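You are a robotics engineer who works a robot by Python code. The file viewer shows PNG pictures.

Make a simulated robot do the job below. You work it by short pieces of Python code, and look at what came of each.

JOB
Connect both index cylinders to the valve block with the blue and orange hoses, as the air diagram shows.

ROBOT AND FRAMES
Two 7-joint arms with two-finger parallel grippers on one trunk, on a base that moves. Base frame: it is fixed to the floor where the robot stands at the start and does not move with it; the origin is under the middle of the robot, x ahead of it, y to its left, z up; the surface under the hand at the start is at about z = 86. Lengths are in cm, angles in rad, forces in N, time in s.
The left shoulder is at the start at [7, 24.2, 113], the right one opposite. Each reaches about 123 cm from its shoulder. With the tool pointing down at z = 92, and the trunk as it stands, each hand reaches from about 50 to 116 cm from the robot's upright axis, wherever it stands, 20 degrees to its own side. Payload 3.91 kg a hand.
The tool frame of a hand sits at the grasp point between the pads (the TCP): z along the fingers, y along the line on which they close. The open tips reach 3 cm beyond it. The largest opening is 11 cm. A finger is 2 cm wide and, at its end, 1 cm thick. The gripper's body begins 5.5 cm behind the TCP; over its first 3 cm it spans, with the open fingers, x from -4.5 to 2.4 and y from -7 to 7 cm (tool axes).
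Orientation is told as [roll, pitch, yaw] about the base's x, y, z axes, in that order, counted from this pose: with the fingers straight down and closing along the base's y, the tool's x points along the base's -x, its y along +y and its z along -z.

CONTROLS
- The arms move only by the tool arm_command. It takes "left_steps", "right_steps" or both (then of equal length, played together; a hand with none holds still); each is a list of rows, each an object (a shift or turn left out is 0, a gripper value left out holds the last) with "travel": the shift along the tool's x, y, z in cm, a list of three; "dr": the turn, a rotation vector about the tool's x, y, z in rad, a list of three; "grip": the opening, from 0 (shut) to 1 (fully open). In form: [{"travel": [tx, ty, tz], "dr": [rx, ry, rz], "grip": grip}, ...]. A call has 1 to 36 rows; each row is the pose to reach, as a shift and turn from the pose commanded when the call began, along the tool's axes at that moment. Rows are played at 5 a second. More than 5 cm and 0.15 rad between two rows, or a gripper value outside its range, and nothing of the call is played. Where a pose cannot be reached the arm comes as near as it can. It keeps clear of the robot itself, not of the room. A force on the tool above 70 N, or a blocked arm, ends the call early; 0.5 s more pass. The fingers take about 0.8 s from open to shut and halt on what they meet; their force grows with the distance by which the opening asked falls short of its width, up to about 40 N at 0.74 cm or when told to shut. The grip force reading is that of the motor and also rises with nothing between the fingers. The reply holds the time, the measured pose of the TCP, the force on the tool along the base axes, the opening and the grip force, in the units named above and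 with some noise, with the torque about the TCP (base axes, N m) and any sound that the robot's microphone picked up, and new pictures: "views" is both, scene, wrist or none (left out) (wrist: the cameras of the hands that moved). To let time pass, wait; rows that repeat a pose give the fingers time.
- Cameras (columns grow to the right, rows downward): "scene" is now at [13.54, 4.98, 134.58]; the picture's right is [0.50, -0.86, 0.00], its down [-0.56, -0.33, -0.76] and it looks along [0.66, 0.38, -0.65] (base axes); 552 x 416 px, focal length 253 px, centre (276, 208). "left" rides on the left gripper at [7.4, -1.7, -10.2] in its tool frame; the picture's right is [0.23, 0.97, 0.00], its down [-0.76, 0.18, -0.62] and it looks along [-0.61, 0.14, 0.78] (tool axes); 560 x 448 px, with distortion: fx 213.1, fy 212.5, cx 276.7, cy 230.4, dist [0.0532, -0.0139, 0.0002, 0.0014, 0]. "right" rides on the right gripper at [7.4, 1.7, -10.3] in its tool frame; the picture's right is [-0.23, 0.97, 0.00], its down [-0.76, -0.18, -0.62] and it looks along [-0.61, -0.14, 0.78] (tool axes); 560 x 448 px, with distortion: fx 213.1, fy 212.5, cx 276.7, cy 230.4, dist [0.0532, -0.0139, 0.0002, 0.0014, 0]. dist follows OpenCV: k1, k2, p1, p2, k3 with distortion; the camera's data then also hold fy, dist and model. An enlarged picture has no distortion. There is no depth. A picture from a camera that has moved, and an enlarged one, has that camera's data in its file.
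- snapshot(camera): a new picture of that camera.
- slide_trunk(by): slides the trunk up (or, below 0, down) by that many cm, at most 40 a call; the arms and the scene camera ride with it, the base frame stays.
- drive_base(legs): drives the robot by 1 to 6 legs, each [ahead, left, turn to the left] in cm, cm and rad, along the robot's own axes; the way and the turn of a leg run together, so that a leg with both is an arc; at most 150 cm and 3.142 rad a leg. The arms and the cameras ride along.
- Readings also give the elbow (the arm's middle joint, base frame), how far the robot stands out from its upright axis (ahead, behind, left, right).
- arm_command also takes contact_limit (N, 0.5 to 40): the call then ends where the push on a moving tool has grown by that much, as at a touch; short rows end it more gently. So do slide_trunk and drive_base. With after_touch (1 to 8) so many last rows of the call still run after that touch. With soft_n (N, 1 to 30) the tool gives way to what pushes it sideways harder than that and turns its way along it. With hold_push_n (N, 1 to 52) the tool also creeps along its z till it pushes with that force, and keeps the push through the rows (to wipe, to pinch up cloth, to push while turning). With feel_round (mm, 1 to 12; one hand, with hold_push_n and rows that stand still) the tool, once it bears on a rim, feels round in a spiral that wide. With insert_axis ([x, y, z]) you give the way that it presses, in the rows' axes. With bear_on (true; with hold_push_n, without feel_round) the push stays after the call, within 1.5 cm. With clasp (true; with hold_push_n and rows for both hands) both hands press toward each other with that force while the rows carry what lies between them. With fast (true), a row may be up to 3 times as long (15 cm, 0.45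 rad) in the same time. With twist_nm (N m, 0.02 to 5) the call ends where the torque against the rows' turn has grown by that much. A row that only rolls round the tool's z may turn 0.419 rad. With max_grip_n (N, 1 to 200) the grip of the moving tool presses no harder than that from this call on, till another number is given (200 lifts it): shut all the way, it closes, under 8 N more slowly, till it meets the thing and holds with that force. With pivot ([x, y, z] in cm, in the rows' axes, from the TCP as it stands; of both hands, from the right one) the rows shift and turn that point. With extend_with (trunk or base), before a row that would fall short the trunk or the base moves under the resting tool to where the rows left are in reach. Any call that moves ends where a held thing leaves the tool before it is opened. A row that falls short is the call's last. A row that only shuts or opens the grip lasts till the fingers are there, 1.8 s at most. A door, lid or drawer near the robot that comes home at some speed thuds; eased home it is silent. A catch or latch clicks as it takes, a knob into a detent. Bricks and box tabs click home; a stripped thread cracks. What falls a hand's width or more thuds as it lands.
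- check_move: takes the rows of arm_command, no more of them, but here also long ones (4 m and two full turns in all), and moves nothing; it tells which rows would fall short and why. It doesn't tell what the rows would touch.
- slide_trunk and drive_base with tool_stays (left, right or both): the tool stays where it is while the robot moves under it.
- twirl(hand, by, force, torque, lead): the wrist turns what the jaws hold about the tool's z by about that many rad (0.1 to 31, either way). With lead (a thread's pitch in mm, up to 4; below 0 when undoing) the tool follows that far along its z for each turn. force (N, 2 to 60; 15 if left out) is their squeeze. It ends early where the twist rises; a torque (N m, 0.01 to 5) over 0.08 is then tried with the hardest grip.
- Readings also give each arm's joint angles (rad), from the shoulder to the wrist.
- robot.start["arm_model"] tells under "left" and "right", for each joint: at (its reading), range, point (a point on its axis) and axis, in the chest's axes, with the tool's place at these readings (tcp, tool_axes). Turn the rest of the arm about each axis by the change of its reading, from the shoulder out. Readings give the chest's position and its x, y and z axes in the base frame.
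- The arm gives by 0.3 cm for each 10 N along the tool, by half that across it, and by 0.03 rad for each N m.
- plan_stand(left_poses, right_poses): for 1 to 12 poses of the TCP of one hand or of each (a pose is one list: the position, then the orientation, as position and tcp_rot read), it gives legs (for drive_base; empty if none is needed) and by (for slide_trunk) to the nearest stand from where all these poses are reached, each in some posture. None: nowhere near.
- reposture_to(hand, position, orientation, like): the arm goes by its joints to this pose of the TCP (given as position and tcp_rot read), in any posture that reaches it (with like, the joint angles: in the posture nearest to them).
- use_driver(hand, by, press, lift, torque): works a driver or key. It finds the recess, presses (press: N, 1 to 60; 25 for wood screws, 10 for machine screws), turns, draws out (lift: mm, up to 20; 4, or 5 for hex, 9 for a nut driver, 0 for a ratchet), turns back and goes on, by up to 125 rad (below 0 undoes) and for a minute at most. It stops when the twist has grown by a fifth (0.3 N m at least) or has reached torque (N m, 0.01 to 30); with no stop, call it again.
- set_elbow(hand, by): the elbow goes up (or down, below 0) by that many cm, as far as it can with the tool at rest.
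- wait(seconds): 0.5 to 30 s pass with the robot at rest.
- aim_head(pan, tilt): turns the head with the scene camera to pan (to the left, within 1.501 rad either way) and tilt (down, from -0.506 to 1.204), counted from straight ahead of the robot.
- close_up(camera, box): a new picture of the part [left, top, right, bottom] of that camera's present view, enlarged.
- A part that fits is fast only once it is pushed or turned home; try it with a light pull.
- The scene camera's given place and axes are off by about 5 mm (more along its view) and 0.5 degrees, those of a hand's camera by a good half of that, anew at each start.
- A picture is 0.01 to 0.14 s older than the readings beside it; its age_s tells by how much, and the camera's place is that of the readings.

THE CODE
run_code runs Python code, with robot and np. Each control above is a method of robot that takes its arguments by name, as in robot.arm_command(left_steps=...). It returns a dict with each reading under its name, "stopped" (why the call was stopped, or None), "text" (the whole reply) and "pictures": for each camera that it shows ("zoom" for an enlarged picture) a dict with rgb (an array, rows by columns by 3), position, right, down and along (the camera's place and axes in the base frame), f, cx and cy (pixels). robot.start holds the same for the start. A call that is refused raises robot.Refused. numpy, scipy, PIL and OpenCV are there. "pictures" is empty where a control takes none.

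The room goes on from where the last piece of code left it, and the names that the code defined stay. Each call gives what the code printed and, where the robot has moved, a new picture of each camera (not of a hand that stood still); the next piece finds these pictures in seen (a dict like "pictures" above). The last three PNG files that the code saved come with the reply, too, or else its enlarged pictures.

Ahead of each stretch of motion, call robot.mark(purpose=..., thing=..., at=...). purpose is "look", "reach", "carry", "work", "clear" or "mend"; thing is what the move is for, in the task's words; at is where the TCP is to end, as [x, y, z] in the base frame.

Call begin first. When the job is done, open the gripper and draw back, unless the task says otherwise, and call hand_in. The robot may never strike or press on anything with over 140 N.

Request:
begin()

```text
The code runs in /workdir/runs/start0.
time: 0.0
left_position: [48.71, 71.79, 121.19]
left_tcp_rot: [-0.001, 0.002, 0.001]
left_force: [0.0, 0.1, -0.1]
left_ft_torque: [0.02, 0.02, -0.01]
left_opening: 10.98
left_grasp_force: 0.0
left_joint angles: [0.581, 1.988, -0.353, 1.859, 1.979, -1.71, 0.127]
left_elbow: [-1.52, 74.15, 132.28]
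right_position: [69.16, 5.03, 114.66]
right_tcp_rot: [-0.002, -0.001, -0.001]
right_force: [-0.6, -0.7, -0.1]
right_ft_torque: [0.01, -0.02, 0.04]
right_opening: 11.01
right_grasp_force: 0.1
right_joint angles: [1.58, 0.372, -1.171, 1.791, -1.477, 1.958, -1.703]
right_elbow: [58.54, -40.71, 114.67]
trunk travel left (down, up): [-57.5, 36.5]
robot x, y, heading: [0.06, -0.22, 0.0]
stands out: [74.3, 27.0, 83.1, 48.7]
chest position: [0.78, 0.47, 112.84]
chest axes: [[1.0, 0.0, -0.0072], [0.0, 1.0, -0.0042], [0.0072, 0.0042, 1.0]]
head pan, tilt: [0.525, 0.7]
at 0 s; pictures: scene, right, left
```

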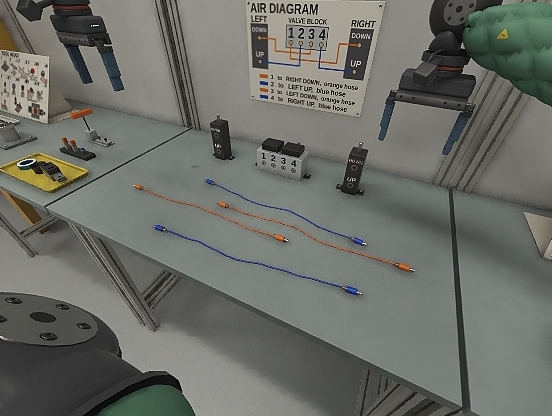

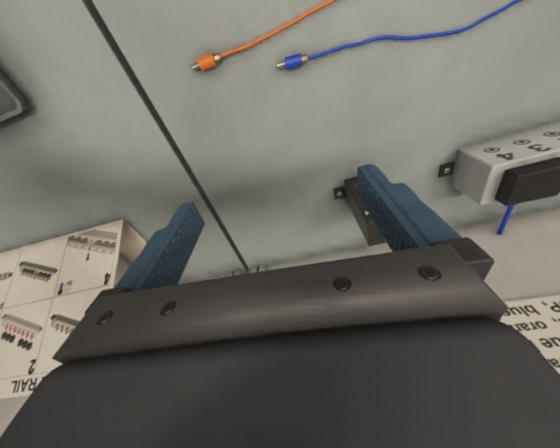

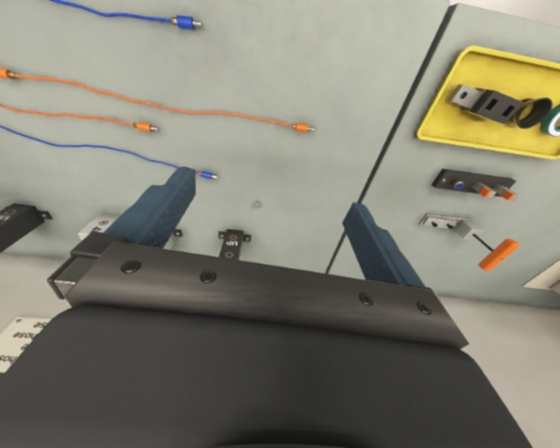

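```python
from PIL import Image
import cv2
print(robot.start.keys())
for k,v in robot.start['pictures'].items():
    print(k,{a:b for a,b in v.items() if a!='rgb'})
print(robot.start['arm_model'])
def save(p,name):
    Image.fromarray(np.asarray(p['rgb']).astype(np.uint8)).save(name)
z1=robot.close_up(camera='scene',box=[240,0,390,115])
save(z1['pictures']['zoom'],'z1.png')
z2=robot.close_up(camera='scene',box=[200,105,380,210])
save(z2['pictures']['zoom'],'z2.png')
z3=robot.close_up(camera='scene',box=[120,160,430,310])
save(z3['pictures']['zoom'],'z3.png')
print(z1['text'])
print({a:b for a,b in z1['pictures']['zoom'].items() if a!='rgb'}, z1['pictures']['zoom']['rgb'].shape)
```

```text
dict_keys(['stopped', 'text', 'time', 'left_position', 'left_tcp_rot', 'left_force', 'left_ft_torque', 'left_opening', 'left_grasp_force', 'left_joint angles', 'left_elbow', 'right_position', 'right_tcp_rot', 'right_force', 'right_ft_torque', 'right_opening', 'right_grasp_force', 'right_joint angles', 'right_elbow', 'trunk travel left (down, up)', 'robot x, y, heading', 'stands out', 'chest position', 'chest axes', 'head pan, tilt', 'pictures', 'arm_model'])
scene {'position': array([ 13.54,   4.98, 134.58]), 'right': array([ 5.021e-01, -8.648e-01,  1.000e-04]), 'down': array([-0.5627, -0.3267, -0.7593]), 'along': array([ 0.6567,  0.3812, -0.6507]), 'f': 252.9, 'cx': 276.0, 'cy': 208.0, 'age_s': 0.034}
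right {'position': array([ 61.85,   6.75, 124.88]), 'right': array([ 0.2271,  0.9738, -0.0011]), 'down': array([ 0.7628, -0.1771,  0.6219]), 'along': array([ 0.6055, -0.1421, -0.7831]), 'f': 213.1, 'cx': 276.7, 'cy': 230.4, 'fy': 212.5, 'dist': array([ 0.0532, -0.0139,  0.0002,  0.0014,  0.    ]), 'model': 'radial', 'age_s': 0.047}
left {'position': array([ 41.42,  70.17, 131.47]), 'right': array([-0.2278,  0.9737, -0.0012]), 'down': array([0.7618, 0.179 , 0.6225]), 'along': array([ 0.6063,  0.1409, -0.7826]), 'f': 213.1, 'cx': 276.7, 'cy': 230.4, 'fy': 212.5, 'dist': array([ 0.0532, -0.0139,  0.0002,  0.0014,  0.    ]), 'model': 'radial', 'age_s': 0.037}
{'left': {'at': [0.58119, 1.98706, -0.35221, 1.85895, 1.97833, -1.71077, 0.12776], 'range': [[-1.15192, 2.96706], [-0.40143, 2.56563], [-2.56563, 2.56563], [0.03491, 2.51327], [-2.86234, 2.86234], [-2.00713, 2.00713], [-3.00197, 3.00197]], 'point': [[6.19, 15.11, 0.18], [6.19, 23.77, 0.22], [2.55, 38.59, 5.74], [-2.4, 73.67, 19.58], [13.47, 75.04, 23.49], [46.75, 70.74, 28.63], [46.82, 70.78, 23.13]], 'axis': [[0.0, -1.0, -0.0042], [0.8319, -0.0023, 0.5549], [0.2244, -0.9131, -0.3403], [0.1893, 0.3834, -0.904], [-0.9803, 0.1267, -0.1516], [-0.1269, -0.9919, -0.0088], [-0.0132, -0.0071, 0.9999]], 'slides': [False, False, False, False, False, False, False], 'tcp': [47.0, 70.87, 9.64], 'tool_axes': [[-0.9999, -0.0005, -0.0132], [-0.0006, 1.0, 0.0071], [0.0132, 0.0071, -0.9999]]}, 'right': {'at': [1.579, 0.37158, -1.17129, 1.79036, -1.47655, 1.95739, -1.70362], 'range': [[-1.15192, 2.96706], [-0.40143, 2.56563], [-2.56563, 2.56563], [0.03491, 2.51327], [-2.86234, 2.86234], [-2.00713, 2.00713], [-3.00197, 3.00197]], 'point': [[6.19, -16.07, 0.05], [6.19, -24.73, 0.01], [21.31, -30.62, 0.22], [57.8, -41.18, 2.18], [63.31, -27.19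, 8.71], [67.31, 3.88, 21.79], [67.38, 3.92, 16.29]], 'axis': [[0.0, -1.0, -0.0042], [0.0154, 0.0042, -0.9999], [0.9317, -0.3631, 0.0128], [-0.1554, -0.3663, 0.9174], [0.1176, 0.9153, 0.3853], [-0.9911, 0.1326, -0.0124], [0.0135, 0.0072, -0.9999]], 'slides': [False, False, False, False, False, False, False], 'tcp': [67.56, 4.02, 2.79], 'tool_axes': [[-0.9999, 0.0001, -0.0135], [0.0, 1.0, 0.0072], [0.0135, 0.0072, -0.9999]]}}
3.62 times; it has an f, cx and cy of its own
{'position': array([ 13.54,   4.98, 134.58]), 'right': array([ 5.021e-01, -8.648e-01,  1.000e-04]), 'down': array([-0.5627, -0.3267, -0.7593]), 'along': array([ 0.6567,  0.3812, -0.6507]), 'f': 914.8, 'cx': 134.9, 'cy': 752.4, 'age_s': 0.034} (416, 552, 3)
at 0 s; pictures: z1.png, z2.png, z3.png
```

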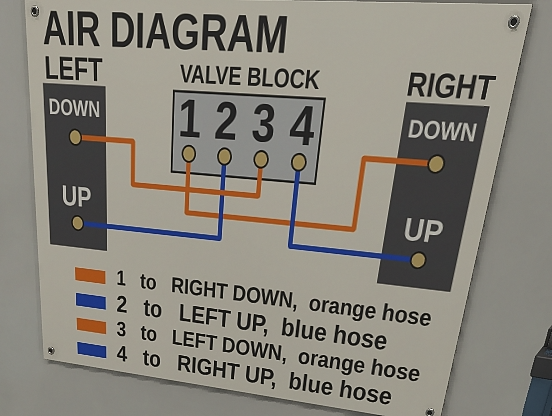

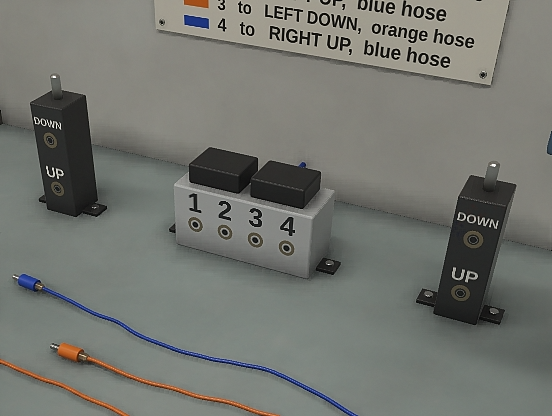

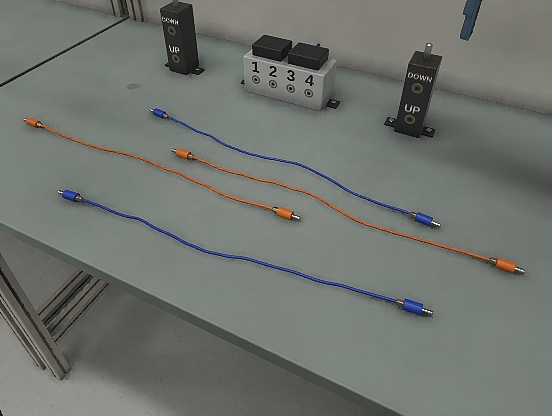

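```python
def ray(p,u,v):
    x=(u-p['cx'])/p['f']; y=(v-p['cy'])/p.get('fy',p['f'])
    if 'dist' in p and p['dist'] is not None:
        K=np.array([[p['f'],0,p['cx']],[0,p.get('fy',p['f']),p['cy']],[0,0,1]])
        q=cv2.undistortPoints(np.array([[[u,v]]],float),K,np.array(p['dist'],float)).ravel()
        x,y=q
    d=np.array(p['along'])+x*np.array(p['right'])+y*np.array(p['down'])
    return np.array(p['position'],float),d/np.linalg.norm(d)
def onz(p,u,v,z):
    o,d=ray(p,u,v); return o+d*(z-o[2])/d[2]
def proj(p,X):
    d=np.array(X,float)-np.array(p['position'])
    x=d@np.array(p['right']);y=d@np.array(p['down']);z=d@np.array(p['along'])
    x/=z;y/=z
    if 'dist' in p and p['dist'] is not None:
        k1,k2,p1,p2,k3=p['dist'];r2=x*x+y*y
        xx=x*(1+k1*r2+k2*r2*r2+k3*r2**3)+2*p1*x*y+p2*(r2+2*x*x)
        yy=y*(1+k1*r2+k2*r2*r2+k3*r2**3)+p1*(r2+2*y*y)+2*p2*x*y
        x,y=xx,yy
    return np.array([p['cx']+p['f']*x,p['cy']+p.get('fy',p['f'])*y])
def tri(rs):
    A=np.zeros((3,3));b=np.zeros(3)
    for o,d in rs:
        M=np.eye(3)-np.outer(d,d);A+=M;b+=M@o
    X=np.linalg.solve(A,b)
    return X,[float(np.linalg.norm((np.eye(3)-np.outer(d,d))@(X-o))) for o,d in rs]
def zoom(cam,box,name=None):
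    z=robot.close_up(camera=cam,box=[int(b) for b in box])['pictures']['zoom']
    if name: save(z,name)
    return z
np.set_printoptions(precision=2,suppress=True)
zb=zoom('scene',[245,130,325,190],'a.png')
zl=zoom('scene',[185,108,265,168],'b.png')
zr=zoom('scene',[312,138,392,198],'c.png')
for z in (zb,zl,zr): print(z['f'],z['cx'],z['cy'],z['rgb'].shape)
```

```text
1745.0 213.9 539.2 (416, 552, 3)
1745.0 627.9 691.0 (416, 552, 3)
1745.0 -248.4 484.0 (416, 552, 3)
at 0 s; pictures: a.png, b.png, c.png
```

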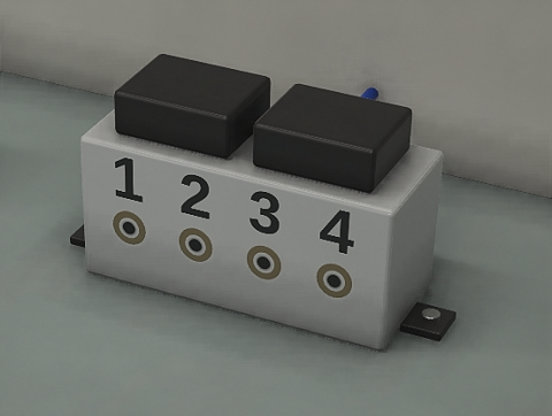

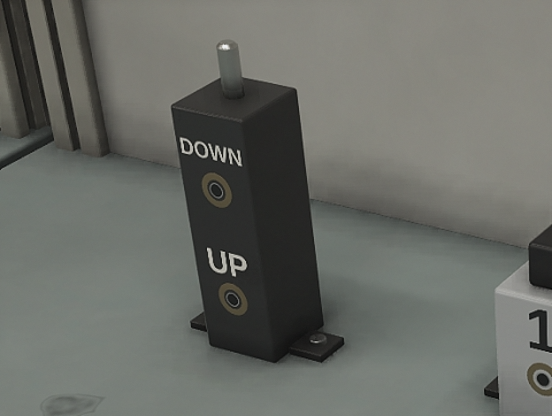

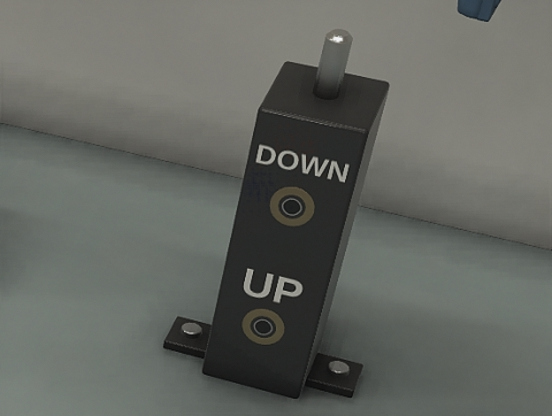

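```python
S0=robot.start['pictures']['scene'];R0=robot.start['pictures']['right'];L0=robot.start['pictures']['left']
print('block',onz(zb,88,272,86),onz(zb,385,351,86))
print('left',onz(zl,210,346,86),onz(zl,275,362,86))
print('right',onz(zr,203,374,86),onz(zr,299,399,86))
cent={'Bfar_L':(210,182),'Bfar_R':(359,241),'O1_L':(139,187),'O1_R':(280,238),'O2_L':(223,205),'O2_R':(405,267),'Bnear_L':(160,229),'Bnear_R':(353,291)}
ZP={}
tiles=[]
for k,(u,v) in cent.items():
    z=zoom('scene',[u-24,v-18,u+24,v+18]);ZP[k]=z
    im=np.array(z['rgb']).copy();cv2.putText(im,k,(5,25),0,0.8,(255,255,255),2)
    tiles.append(im)
    print(k,onz(S0,u,v,86.8),z['f'])
Image.fromarray(np.vstack([np.hstack(tiles[0:2]),np.hstack(tiles[2:4])])).save('a.png')
Image.fromarray(np.vstack([np.hstack(tiles[4:6]),np.hstack(tiles[6:8])])).save('b.png')
```

```text
block [77.77 49.85 86.  ] [79.02 33.3  86.  ]
left [76.4  68.34 86.  ] [76.83 64.1  86.  ]
right [79.79 19.33 86.  ] [80.16 14.94 86.  ]
Bfar_L [62.23 58.42 86.8 ] 2908.3
Bfar_R [61.21  8.47 86.8 ] 2908.3
O1_L [48.61 76.26 86.8 ] 2908.3
O1_R [52.1  26.19 86.8 ] 2908.3
O2_L [55.1  47.15 86.8 ] 2908.3
O2_R [58.65 -2.88 86.8 ] 2908.3
Bnear_L [38.95 55.23 86.8 ] 2908.3
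Bnear_R [46.72  5.55 86.8 ] 2908.3
at 0 s; pictures: a.png, b.png
```

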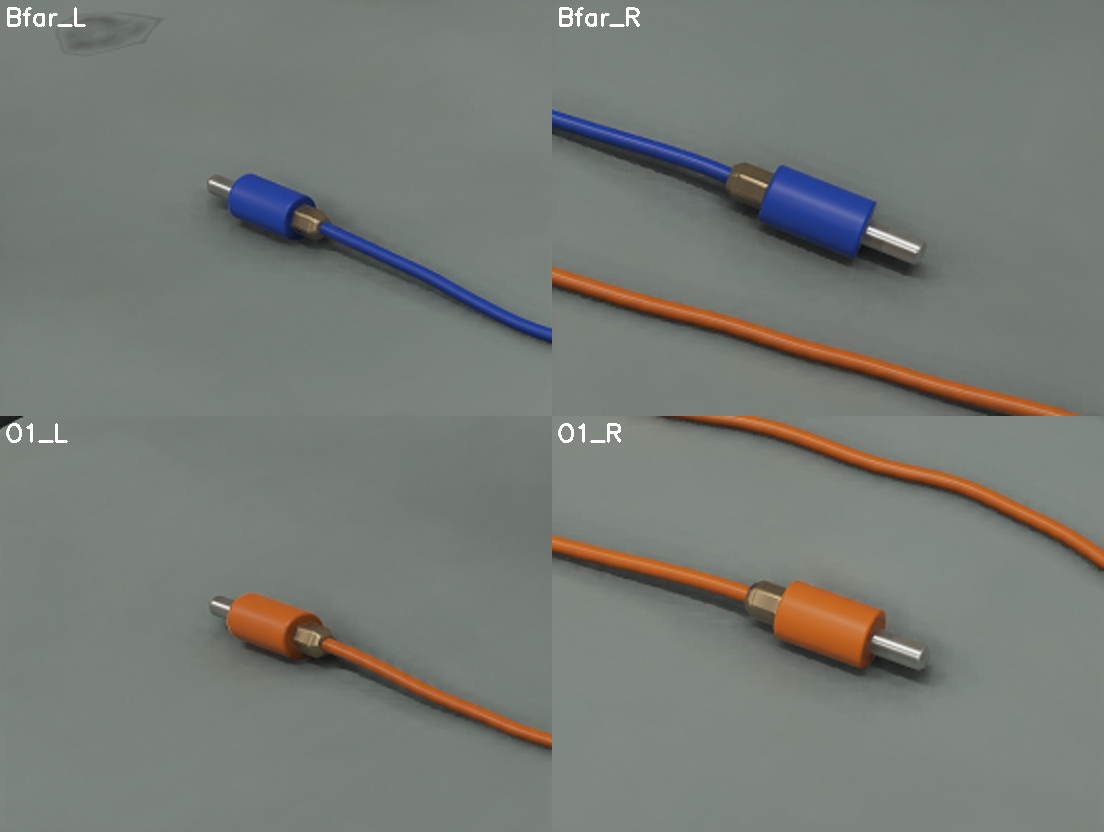

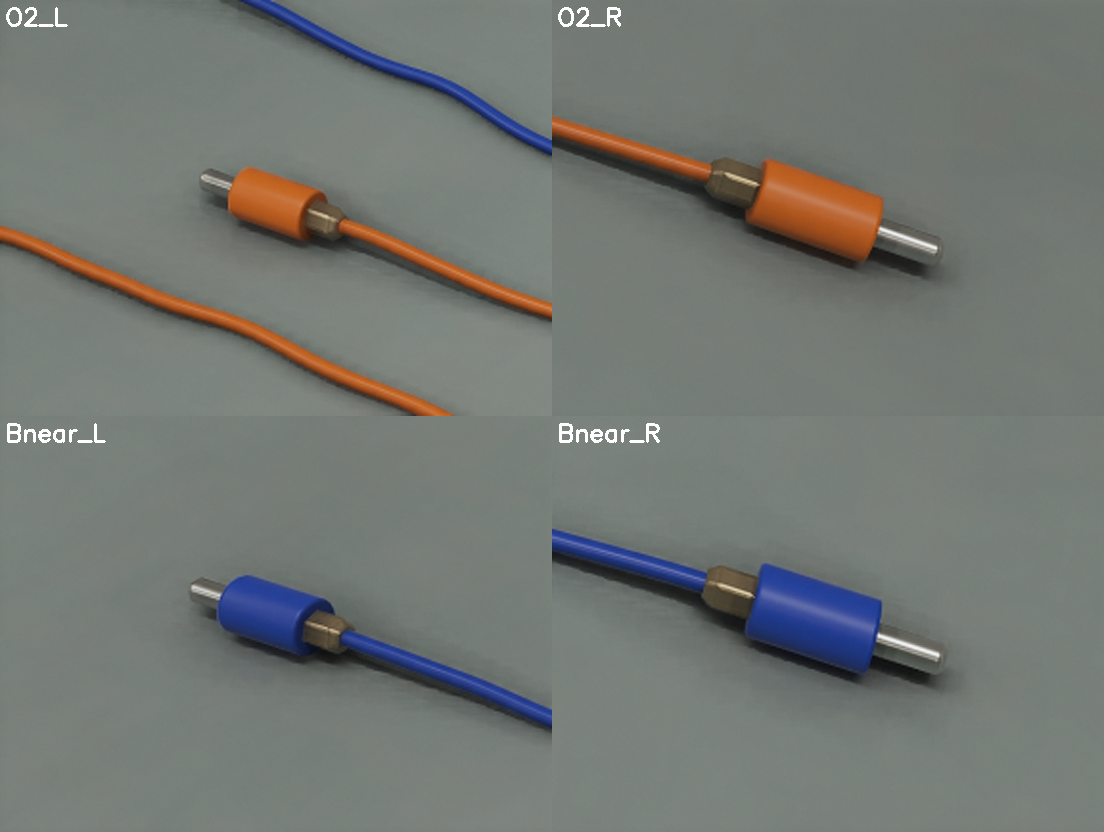

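```python
centL={'Bfar_L':(207,175),'O1_L':(304,128),'O2_L':(146,127),'Bnear_L':(186,22)}
centR={'O2_R':(207,62),'Bfar_R':(293,62)}
ZW={};tiles=[]
for cam,cc in (('left',centL),('right',centR)):
  for k,(u,v) in cc.items():
    z=zoom(cam,[u-25,max(v-20,0),u+25,v+20]);ZW[k]=z
    im=np.array(z['rgb']).copy();cv2.putText(im,k,(5,25),0,0.8,(255,255,255),2)
    tiles.append(im);print(k,im.shape,z['f'])
Image.fromarray(np.vstack([np.hstack(tiles[0:2]),np.hstack(tiles[2:4])])).save('a.png')
zbR=zoom('right',[430,110,560,214]);zlL=zoom('left',[195,215,265,271])
Image.fromarray(np.vstack([np.hstack(tiles[4:6]),np.hstack([zbR['rgb'],zlL['rgb']])])).save('b.png')
```

```text
Bfar_L (445, 560, 3) 2378.0
O1_L (445, 560, 3) 2407.9
O2_L (445, 560, 3) 2406.9
Bnear_L (445, 560, 3) 2467.5
O2_R (445, 560, 3) 2439.3
Bfar_R (445, 560, 3) 2439.3
at 0 s; pictures: a.png, b.png
```

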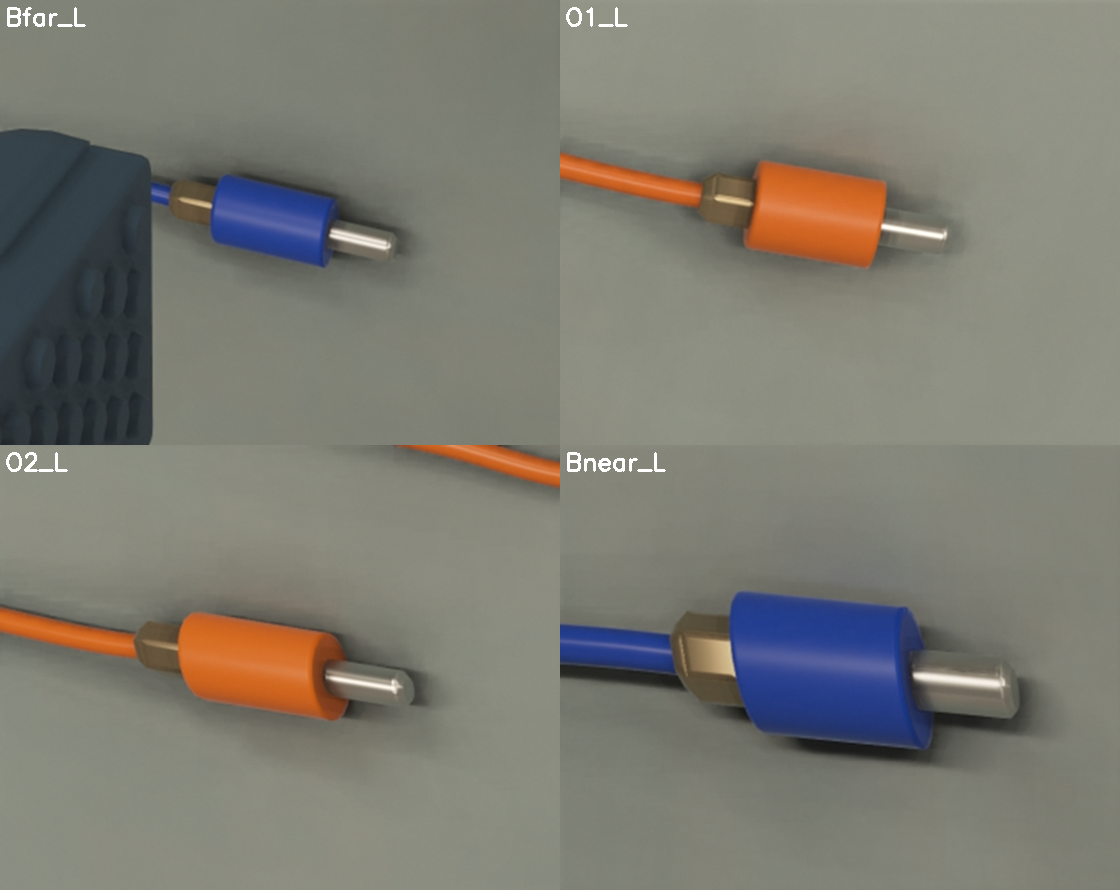

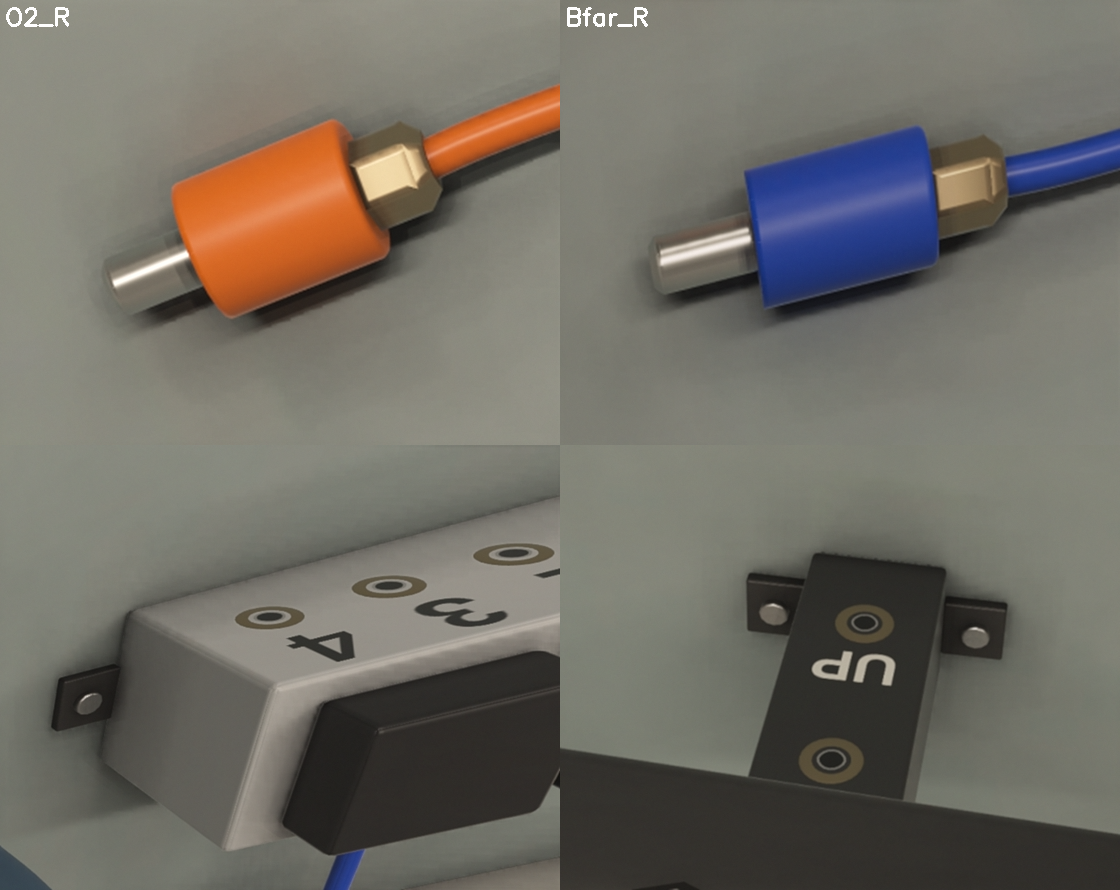

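```python
# tip, tail(hose enters nut)
sc={'Bfar_L':((210,183),(324,229)),'Bfar_R':((922-552,254),(728-552,178)),'O1_L':((212,604-416),(327,644-416)),'O1_R':((925-552,659-416),(748-552,596-416)),
'O2_L':((203,179),(343,225)),'O2_R':((940-552,251),(708-552,174)),'Bnear_L':((193,589-416),(346,639-416)),'Bnear_R':((943-552,661-416),(704-552,583-416))}
wr={'Bfar_L':((394,246),(171,197)),'O1_L':((948-560,235),(700-560,196)),'O2_L':((409,689-445),(135,644-445)),'Bnear_L':((1014-560,688-445),(672-560,654-445)),
'O2_R':((110,286),(430,157)),'Bfar_R':((652-560,266),(1006-560,176))}
for k in sc:
    if k in wr:
        a,ea=tri([ray(ZP[k],*sc[k][0]),ray(ZW[k],*wr[k][0])]);b,eb=tri([ray(ZP[k],*sc[k][1]),ray(ZW[k],*wr[k][1])])
        print(k,a,b,np.round(ea[0],2),np.round(eb[0],2),'len',np.linalg.norm(a-b))
print('port4',tri([ray(zb,334,281),ray(zbR,269,617-445)]))
print('port3',tri([ray(zb,264,262),ray(zbR,389,586-445)]))
print('port2',tri([ray(zb,195,245),ray(zbR,513,553-445)]))
print('Lup',tri([ray(zl,233,299),ray(zlL,864-560,623-445)]))
print('Ldown',tri([ray(zl,216,190),ray(zlL,831-560,760-445)]))
print('L corner',tri([ray(zl,210,346),ray(zlL,945-560,568-445)]),tri([ray(zl,275,362),ray(zlL,815-560,553-445)]))
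print('blk corner',tri([ray(zb,385,351),ray(zbR,131,610-445)]),tri([ray(zb,390,213),ray(zbR,276,686-445)]))
print('screw',tri([ray(zb,431,314),ray(zbR,89,703-445)]),tri([ray(zl,318,338),ray(zlL,773-560,613-445)]))
```

```text
Bfar_L [63.97 62.06 85.98] [63.94 57.65 85.93] 0.69 0.71 len 4.412331720787593
Bfar_R [62.81  6.39 84.9 ] [62.94 10.95 84.83] 0.0 0.08 len 4.5687124050981325
O1_L [49.65 79.87 85.92] [50.04 75.45 85.89] 0.66 0.65 len 4.4344368516146
O2_L [56.68 50.41 85.92] [56.95 45.93 86.05] 0.7 0.7 len 4.487835999692083
O2_R [60.24 -5.45 85.21] [59.96 -0.97 85.08] 0.18 0.11 len 4.489959572988444
Bnear_L [39.84 58.5  86.01] [40.53 54.06 86.04] 0.68 0.7 len 4.495154500195631
port4 (array([81.76, 37.92, 87.57]), [0.5276753867133804, 0.5276753867133935])
port3 (array([81.36, 41.72, 87.77]), [0.5572854105313063, 0.5572854105313217])
port2 (array([81.01, 45.59, 87.82]), [0.5805486419454612, 0.5805486419454721])
Lup (array([78.54, 67.48, 88.75]), [0.6754105768200865, 0.6754105768200932])
Ldown (array([78.52, 67.49, 95.11]), [0.640411802722609, 0.6404118027226118])
L corner (array([78.49, 69.72, 85.23]), [0.7097900690711967, 0.709790069071205]) (array([78.8 , 65.29, 85.31]), [0.6928526289298662, 0.692852628929859])
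blk corner (array([81.95, 34.98, 84.21]), [0.5506225533766385, 0.5506225533766622]) (array([82.13, 35.27, 92.03]), [0.500808923305715, 0.5008089233057211])
screw (array([85.96, 34.22, 84.36]), [0.4837874018517915, 0.4837874018517894]) (array([81.31, 64.15, 85.94]), [0.67640864450668, 0.6764086445066766])
at 0 s; pictures: none, as the robot has not moved
```

```python
zg1=zoom('scene',[360,0,552,150],'a.png')
zg2=zoom('scene',[20,0,160,105],'b.png')
zg3=zoom('right',[90,140,220,300],'c.png')
print(onz(S0,47,210,85),onz(S0,150,265,85),onz(S0,430,412,85))
print('wall',onz(S0,192,129,85),onz(S0,450,187,85))
```

```text
[28.46 92.67 85.  ] [30.41 49.53 85.  ] [ 33.5  -11.07  85.  ]
wall [93.35 97.35 85.  ] [102.04 -10.77  85.  ]
at 0 s; pictures: a.png, b.png, c.png
```

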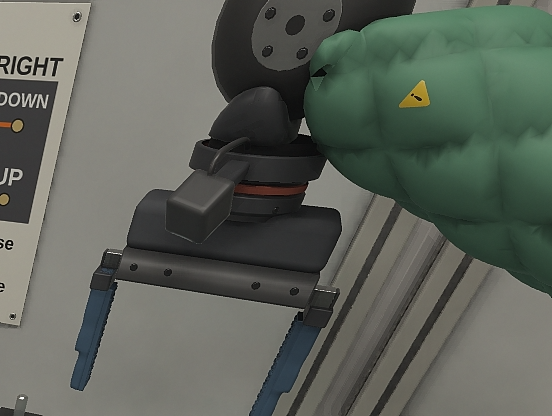

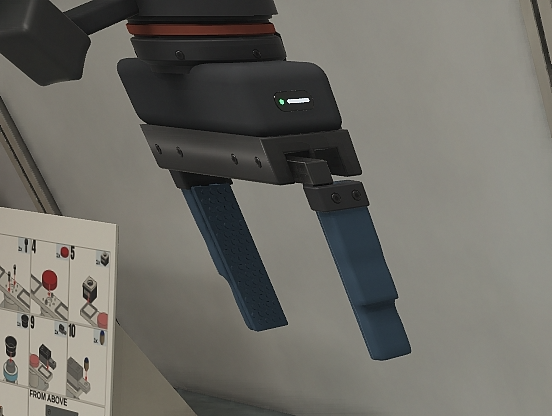

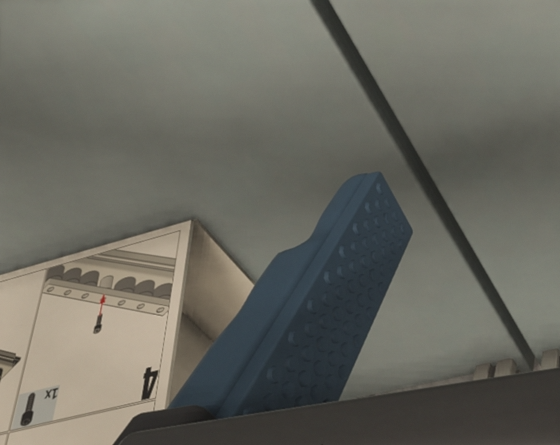

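```python
from scipy.spatial.transform import Rotation as Rot
RB=np.diag([-1.,1,-1])
def Rof(rpy): return Rot.from_euler('xyz',rpy).as_matrix()@RB
def rpyof(R): return Rot.from_matrix(R@RB.T).as_euler('xyz')
def pose(st,h): return np.array(st[h+'_position'],float),Rof(st[h+'_tcp_rot'])
def overlay(z,P,R,op=11.0,col=(255,0,0)):
    im=np.array(z['rgb']).copy()
    for s in (1,-1):
        pts=[[-1,s*op/2,-3],[-1,s*op/2,3],[1,s*op/2,3],[1,s*op/2,-3]]
        q=np.array([proj(z,P+R@np.array(a)) for a in pts])
        cv2.polylines(im,[np.round(q*16).astype(np.int32)],False,col,1,cv2.LINE_AA,4)
    return im
st=robot.start
ims=[]
FZ={}
for h,boxes in (('right',[[160,190,220,238],[340,155,400,203]]),('left',[[150,160,210,208],[330,195,390,243]])):
    for i,b in enumerate(boxes):
        z=zoom(h,b);FZ[h,i]=z
        ims.append(overlay(z,*pose(st,h))[:440,:550])
Image.fromarray(np.vstack([np.hstack(ims[:2]),np.hstack(ims[2:])])).save('a.png')
zs1=zoom('scene',[370,80,490,170]);zs2=zoom('scene',[55,30,145,98])
Image.fromarray(np.hstack([overlay(zs1,*pose(st,'right'))[:410],overlay(zs2,*pose(st,'left'))[:410]])).save('b.png')
print([i.shape for i in ims],zs1['rgb'].shape,zs2['rgb'].shape)
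```

```text
[(440, 550, 3), (440, 550, 3), (440, 550, 3), (440, 550, 3)] (416, 552, 3) (416, 552, 3)
at 0 s; pictures: a.png, b.png
```

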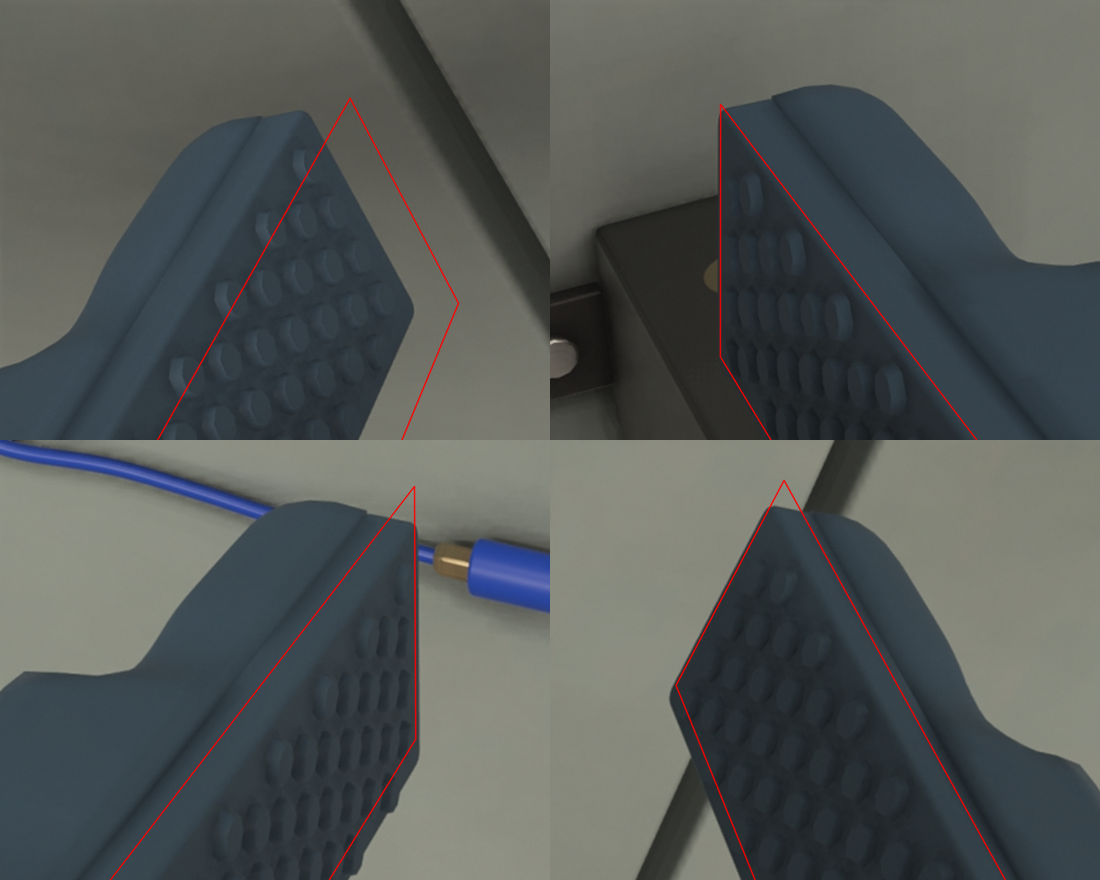

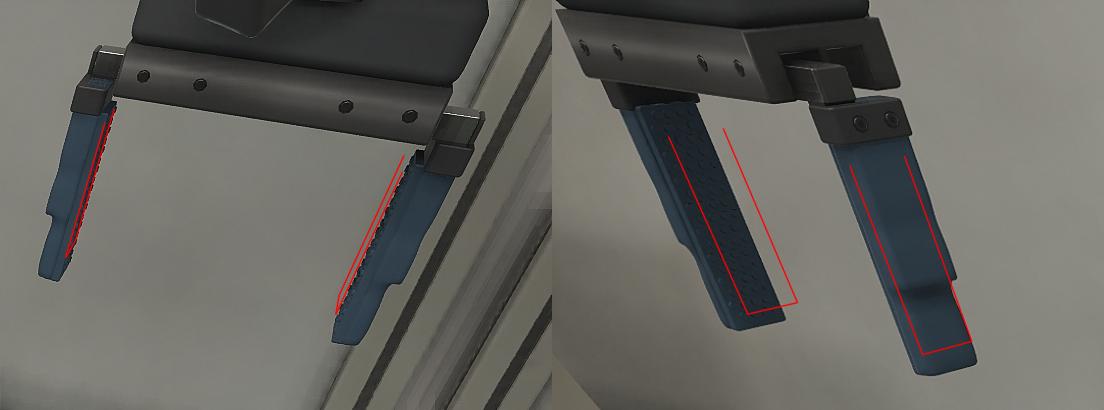

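```python
AM=robot.start['arm_model']
def fk(h,q,st,full=False):
    m=AM[h];R=np.eye(3);t=np.zeros(3);pts=[];axs=[]
    for i in range(7):
        a=np.array(m['axis'][i]);a=a/np.linalg.norm(a);p=np.array(m['point'][i])
        pts.append(R@p+t);axs.append(R@a)
        Ri=Rot.from_rotvec(a*(q[i]-m['at'][i])).as_matrix()
        t=R@(p-Ri@p)+t;R=R@Ri
    C=np.array(st['chest axes']).T;c=np.array(st['chest position'])
    P=C@(R@np.array(m['tcp'])+t)+c;RR=C@R@np.array(m['tool_axes']).T
    if full: return P,RR,[C@p+c for p in pts],[C@a for a in axs]
    return P,RR
for h in('left','right'):
    P,R=fk(h,st[h+'_joint angles'],st);print(P,rpyof(R),st[h+'_position'])
def ik(h,q0,P,R,st,it=60):
    q=np.array(q0,float);rg=np.array(AM[h]['range']);mid=rg.mean(1);w=(rg[:,1]-rg[:,0])/2
    for _ in range(it):
        p,r,pts,axs=fk(h,q,st,True)
        e=np.r_[(P-p)/30,Rot.from_matrix(R@r.T).as_rotvec()]
        J=np.array([np.r_[np.cross(a,p-b)/30,a] for a,b in zip(axs,pts)]).T
        Ji=J.T@np.linalg.inv(J@J.T+1e-4*np.eye(6))
        g=-0.05*((q-mid)/w)**7
        q=np.clip(q+Ji@e+(np.eye(7)-Ji@J)@g,rg[:,0]+.01,rg[:,1]-.01)
        if np.linalg.norm(e)<1e-3 and _>2:break
    return q,np.linalg.norm(e)
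TH=np.radians(30)
def Rg(yaw,th=TH): return Rof([0,-th,yaw])
print(Rg(0))
from scipy.spatial.transform import Slerp
def simpath(h,wps,st,q=None):
    q=np.array(st[h+'_joint angles']) if q is None else q
    P0,R0_=fk(h,q,st)
    for name,P,R in wps:
        P=np.array(P,float);sl=Slerp([0,1],Rot.from_matrix([R0_,R]));me=0
        for s in np.linspace(0,1,16)[1:]:
            q,e=ik(h,q,P0+(P-P0)*s,sl(s).as_matrix(),st);me=max(me,e)
        p,r,pts,_=fk(h,q,st,True)
        print(h,name,q,'err%.3f'%me,'elbow',pts[3],'wrist',pts[5])
        P0,R0_=P,R
    return q
hp=np.pi/2
simpath('left',[('BfL',[64,58.5,88],Rg(hp)),('4',[79,38,91],Rg(.07)),('O2L',[57,47,88],Rg(hp)),('1',[78,49,91],Rg(.07)),('BnL',[40,55,88],Rg(hp+.15)),('LU',[76,67,91],Rg(.07)),('O1L',[50,76,88],Rg(hp+.1)),('LD',[76,67,97],Rg(.07))],st)
simpath('right',[('BfR',[63,10,88],Rg(-hp)),('RU',[80,17,91],Rg(.07)),('O2R',[60,-2,88],Rg(-hp)),('RD',[80,17,97],Rg(.07)),('BnR',[48,7,88],Rg(-hp+.1)),('2',[78,45,91],Rg(.07)),('O1R',[53,28,88],Rg(-hp+.15)),('3',[79,42,91],Rg(.07))],st)
```

```text
[ 47.83  71.39 121.83] [ 0.   -0.01  0.  ] [48.71, 71.79, 121.19]
[ 68.35   4.47 115.2 ] [ 0.   -0.01 -0.  ] [69.16, 5.03, 114.66]
[[-0.87  0.    0.5 ]
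 [ 0.    1.    0.  ]
 [-0.5   0.   -0.87]]
left BfL [-0.7   2.12  0.25  2.    1.35 -1.3   2.38] err0.000 elbow [ 28.48  69.79 132.96] wrist [ 64.    49.   104.45]
left 4 [-0.83  2.31  0.45  1.96  1.25 -0.67  1.28] err0.000 elbow [ 37.22  62.92 135.88] wrist [ 69.53  37.34 107.45]
left O2L [-0.75  2.15  0.36  2.23  1.35 -1.4   2.64] err0.000 elbow [ 30.37  68.82 133.01] wrist [ 56.99  37.5  104.45]
left 1 [-0.74  2.18  0.33  1.91  1.34 -0.62  1.02] err0.000 elbow [ 30.94  68.05 134.01] wrist [ 68.53  48.34 107.45]
left BnL [ 0.01  1.91 -0.42  2.47  1.19 -1.51  2.65] err0.000 elbow [ 10.21  75.79 129.38] wrist [ 41.41  45.61 104.45]
left LU [-0.6   1.94  0.22  1.73  1.57 -0.65  0.5 ] err0.000 elbow [ 21.48  74.31 127.79] wrist [ 66.53  66.34 107.45]
left O1L [ 0.04  1.94 -0.52  2.02  1.23 -1.26  2.19] err0.000 elbow [  9.43  75.28 131.03] wrist [ 50.94  66.55 104.45]
left LD [-0.5   1.92  0.24  1.74  1.61 -0.76  0.45] err0.000 elbow [ 19.46  74.69 128.32] wrist [ 66.53  66.34 113.45]
right BfR [ 1.77  0.12 -1.95  1.77 -1.42  1.71  0.02] err0.000 elbow [ 60.25 -27.11 122.5 ] wrist [ 63.    19.5  104.46]
right RU [ 1.81  0.16 -1.95  1.66 -1.92  1.15 -1.58] err0.000 elbow [ 59.74 -29.63 124.1 ] wrist [ 70.53  16.33 107.46]
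right O2R [ 1.81  0.33 -2.    2.   -1.48  1.69  0.04] err0.000 elbow [ 58.08 -38.53 124.02] wrist [ 60.     7.5  104.46]
right RD [ 1.86  0.18 -1.9   1.67 -1.85  1.2  -1.63] err0.000 elbow [ 58.97 -30.47 126.93] wrist [ 70.53  16.33 113.46]
right BnR [ 1.84  0.11 -1.97  2.11 -1.39  1.63  0.24] err0.000 elbow [ 59.55 -27.06 125.82] wrist [ 47.05  16.45 104.46]
right 2 [ 1.71 -0.34 -1.87  1.11 -1.84  1.24 -1.66] err0.000 elbow [ 56.52  -2.98 118.53] wrist [ 68.53  44.33 107.46]
right O1R [ 1.73 -0.21 -1.86  1.64 -1.39  1.76  0.07] err0.000 elbow [ 58.67  -9.62 120.09] wrist [ 51.58  37.39 104.46]
right 3 [ 1.7  -0.28 -1.85  1.17 -1.86  1.24 -1.66] err0.000 elbow [ 57.73  -6.04 118.49] wrist [ 69.53  41.33 107.46]
at 0 s; pictures: none, as the robot has not moved
```

```python
import copy
LW=[('stay',st['left_position'],Rg(0,0)),('BfL',[64,58.5,88],Rg(hp)),('4',[79,38,91],Rg(.07)),('O2L',[57,47,88],Rg(hp)),('1',[78,49,91],Rg(.07)),('BnL',[40,55,88],Rg(hp+.15)),('LU',[76,67,91],Rg(.07)),('O1L',[50,76,88],Rg(hp+.1)),('LD',[76,67,97],Rg(.07))]
RW=[('stay',st['right_position'],Rg(0,0)),('BfR',[63,10,88],Rg(-hp)),('RU',[80,17,91],Rg(.07)),('O2R',[60,-2,88],Rg(-hp)),('RD',[80,17,97],Rg(.07)),('BnR',[48,7,88],Rg(-hp+.1)),('2',[78,45,91],Rg(.07)),('O1R',[53,28,88],Rg(-hp+.15)),('3',[79,42,91],Rg(.07))]
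for sh in ([-8,35,0],):
    s2=dict(st);s2['chest position']=list(np.array(st['chest position'])+sh)
    print(sh);simpath('left',LW,s2);simpath('right',RW,s2)
```

```text
[-8, 35, 0]
left stay [-0.16  2.26  0.4   2.1   2.25 -1.38  0.66] err0.000 elbow [  7.97  99.93 147.59] wrist [ 48.71  71.79 140.18]
left BfL [-1.13  2.56  0.82  1.91  1.59 -1.48  2.77] err0.041 elbow [ 42.16  86.88 130.52] wrist [ 64.17  50.19 104.53]
left 4 [-1.14  2.56  0.99  1.74  1.26 -1.    1.54] err0.514 elbow [ 42.37  86.56 130.51] wrist [ 71.04  49.17 113.6 ]
left O2L [-1.14  2.56  0.95  2.01  1.64 -1.55  2.99] err0.497 elbow [ 42.37  86.63 130.38] wrist [ 59.13  44.94 108.31]
left 1 [-1.14  2.56  0.89  1.8   1.26 -0.92  1.45] err0.290 elbow [ 42.38  86.75 130.18] wrist [ 68.83  50.45 108.06]
left BnL [-1.01  2.56  0.75  2.39  1.68 -1.4   2.99] err0.306 elbow [ 39.82  87.04 135.23] wrist [ 41.85  47.32 104.82]
left LU [-0.97  2.39  0.63  1.86  1.29 -0.74  1.28] err0.203 elbow [ 34.47  94.73 133.39] wrist [ 66.53  66.34 107.45]
left O1L [-0.85  2.26  0.49  2.22  1.46 -1.43  2.81] err0.000 elbow [ 28.    99.98 133.81] wrist [ 50.94  66.55 104.45]
left LD [-0.89  2.37  0.65  1.87  1.39 -0.79  1.19] err0.000 elbow [ 32.36  95.22 135.93] wrist [ 66.53  66.34 113.45]
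right stay [ 1.86  0.9  -1.57  1.72 -1.36  1.76 -2.29] err0.000 elbow [ 34.14 -29.19 123.27] wrist [ 69.17   5.02 133.66]
right BfR [ 1.76  0.73 -1.98  1.94 -1.73  1.74 -0.39] err0.000 elbow [ 41.   -22.84 119.59] wrist [ 63.    19.5  104.46]
right RU [ 1.75  0.73 -1.91  1.76 -1.96  1.05 -2.02] err0.000 elbow [ 41.29 -22.55 119.23] wrist [ 70.53  16.33 107.46]
right O2R [ 1.72  0.98 -1.92  2.02 -1.86  1.78 -0.54] err0.000 elbow [ 31.92 -32.16 116.47] wrist [ 60.     7.5  104.46]
right RD [ 1.77  0.74 -1.82  1.77 -1.91  1.14 -2.08] err0.000 elbow [ 40.59 -23.22 120.21] wrist [ 70.53  16.33 113.46]
right BnR [ 1.73  0.92 -1.95  2.31 -1.82  1.82 -0.29] err0.000 elbow [ 34.2  -30.25 117.09] wrist [ 47.05  16.45 104.46]
right 2 [ 1.72  0.29 -1.87  1.61 -1.97  1.17 -1.75] err0.000 elbow [ 51.43  -1.07 119.78] wrist [ 68.53  44.33 107.46]
right O1R [ 1.77  0.45 -1.96  2.07 -1.62  1.74 -0.13] err0.000 elbow [ 48.5   -9.6  121.42] wrist [ 51.58  37.39 104.46]
right 3 [ 1.76  0.32 -1.93  1.62 -1.94  1.12 -1.76] err0.000 elbow [ 50.73  -2.86 121.56] wrist [ 69.53  41.33 107.46]
at 0 s; pictures: none, as the robot has not moved
```

```python
from scipy import ndimage as ndi
from scipy.optimize import least_squares
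def meta(z): return {k:(np.array(v,float) if k in('position','right','down','along','dist') else v) for k,v in z.items() if k!='rgb'}
def zoom_at(cam,pic,X,half_cm,minhalf=10):
    u,v=proj(pic,X);H,W=pic['rgb'].shape[:2]
    d=(np.array(X)-pic['position'])@pic['along']
    if d<=0 or not(4<u<W-4 and 4<v<H-4): return None
    hw=max(minhalf,half_cm*pic['f']/d*1.3);hh=hw*H/W
    b=[max(0,u-hw),max(0,v-hh),min(W,u+hw),min(H,v+hh)]
    return zoom(cam,b)
def ring_center(z,uv,rpx,thr=None):
    im=cv2.GaussianBlur(np.array(z['rgb']).astype(np.float32),(0,0),max(1,rpx/40))
    s=(im[...,0]-im[...,2])/(im.sum(2)/3+25)
    yy,xx=np.mgrid[:s.shape[0],:s.shape[1]]
    near=np.hypot(xx-uv[0],yy-uv[1])<rpx*1.6
    if near.sum()<20: return None
    lo,hi=np.percentile(s[near],25),np.percentile(s[near],97)
    m=(s>(lo+hi)/2)
    lab,n=ndi.label(m)
    cnt=np.bincount(lab[near&m],minlength=n+1);cnt[0]=0
    if cnt.max()<20: return None
    mm=(lab==cnt.argmax()).astype(np.uint8)
    c=max(cv2.findContours(mm,cv2.RETR_EXTERNAL,cv2.CHAIN_APPROX_NONE)[0],key=len)
    el=cv2.fitEllipse(c)
    fill=cv2.contourArea(c)/(np.pi*el[1][0]*el[1][1]/4)
    return el,fill
def sleeve_mask(z,uv,color):
    im=cv2.GaussianBlur(np.array(z['rgb']).astype(np.float32),(0,0),1.2)
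    r,g,b=im[...,0],im[...,1],im[...,2]
    if color=='B': s=(b-(r+g)/2)/(im.sum(2)/3+20);m=(s>0.42)&(b>g*1.45)
    else: s=(r-g)/(im.sum(2)/3+20);m=(s>0.42)
    lab,n=ndi.label(ndi.binary_opening(m,iterations=2))
    if n==0: return None
    dt=ndi.distance_transform_edt(ndi.binary_fill_holes(lab>0))
    yy,xx=np.mgrid[:s.shape[0],:s.shape[1]]
    sc_=dt-0.15*np.hypot(xx-uv[0],yy-uv[1]);sc_[lab==0]=-1e9
    i=np.unravel_index(sc_.argmax(),s.shape)
    return ndi.binary_fill_holes(lab==lab[i])
def hull_pts(m,n=40):
    c=max(cv2.findContours(m.astype(np.uint8),cv2.RETR_EXTERNAL,cv2.CHAIN_APPROX_NONE)[0],key=len)
    h=cv2.convexHull(c);c=c[:,0,:].astype(float)
    d=np.array([cv2.pointPolygonTest(h,(float(a),float(b)),True) for a,b in c])
    H,W=m.shape
    c=c[(d<1.5)&(c[:,0]>1)&(c[:,0]<W-2)&(c[:,1]>1)&(c[:,1]<H-2)]
    c=c[np.linspace(0,len(c)-1,n).astype(int)]
    cen=c.mean(0);return c+0.5*(c-cen)/np.linalg.norm(c-cen,axis=1)[:,None]+0.5
def tile(ims,cols,name,size=(368,290)):
    ims=[cv2.resize(np.array(i).astype(np.uint8),size,interpolation=cv2.INTER_AREA) for i in ims]
    while len(ims)%cols: ims.append(np.zeros_like(ims[0]))
    Image.fromarray(np.vstack([np.hstack(ims[i:i+cols]) for i in range(0,len(ims),cols)])).save(name)
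POBS=[];COBS=[]
def port_from(zz,cam,name,uv,rpx,vis):
    r=ring_center(zz,uv,rpx);el,fill=r
    POBS.append((cam,meta(zz),name,np.array(el[0])+0.5,0))
    cv2.ellipse(vis,el,(255,0,0),1);print(cam,name,np.array(el[0]),np.array(el[1]),round(fill,3))
v=[np.array(z['rgb']).copy() for z in (zb,zl,zr,zbR,zlL)]
for n,uv in (('1',(129,228)),('2',(195,245)),('3',(264,262)),('4',(334,281))): port_from(zb,'scene',n,uv,18,v[0])
for n,uv in (('LU',(233,299)),('LD',(216,190))): port_from(zl,'scene',n,uv,17,v[1])
for n,uv in (('RU',(263,327)),('RD',(292,206))): port_from(zr,'scene',n,uv,21,v[2])
for n,uv in (('4',(269,172)),('3',(389,141)),('2',(513,108))): port_from(zbR,'right',n,uv,30,v[3])
for n,uv in (('LU',(304,178)),('LD',(271,315))): port_from(zlL,'left',n,uv,30,v[4])
tile(v,3,'a.png')
v=[]
for k in ZP:
    for cam,z in (('scene',ZP[k]),('left' if k[-1]=='L' else 'right',ZW.get(k))):
        if z is None: continue
        m=sleeve_mask(z,(278,215),k[0]);c=hull_pts(m)
        COBS.append((cam,meta(z),k,c,0))
        im=np.array(z['rgb']).copy()
        for p in c: cv2.circle(im,(int(p[0]),int(p[1])),2,(0,255,0),-1)
        v.append(im)
tile(v,4,'b.png',(300,236))
```

```text
scene 1 [128.85 227.15] [26.24 35.42] 0.998
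scene 2 [195.2  244.32] [27.35 35.69] 0.998
scene 3 [263.49 262.01] [28.01 36.28] 0.997
scene 4 [333.8  280.12] [29.17 36.58] 0.998
scene LU [232.74 298.65] [23.75 35.76] 0.997
scene LD [216.31 189.65] [25.47 38.07] 0.998
scene RU [262.85 326.07] [35.49 42.62] 0.999
scene RD [291.87 205.79] [39.46 44.44] 0.999
right 4 [269.23 172.62] [20.69 67.03] 0.998
right 3 [388.81 141.68] [20.16 72.4 ] 0.998
right 2 [513.43 109.21] [19.73 78.55] 0.998
left LU [304.11 178.54] [38.41 58.75] 0.999
left LD [270.83 315.51] [45.67 64.83] 0.999
at 0 s; pictures: a.png, b.png
```

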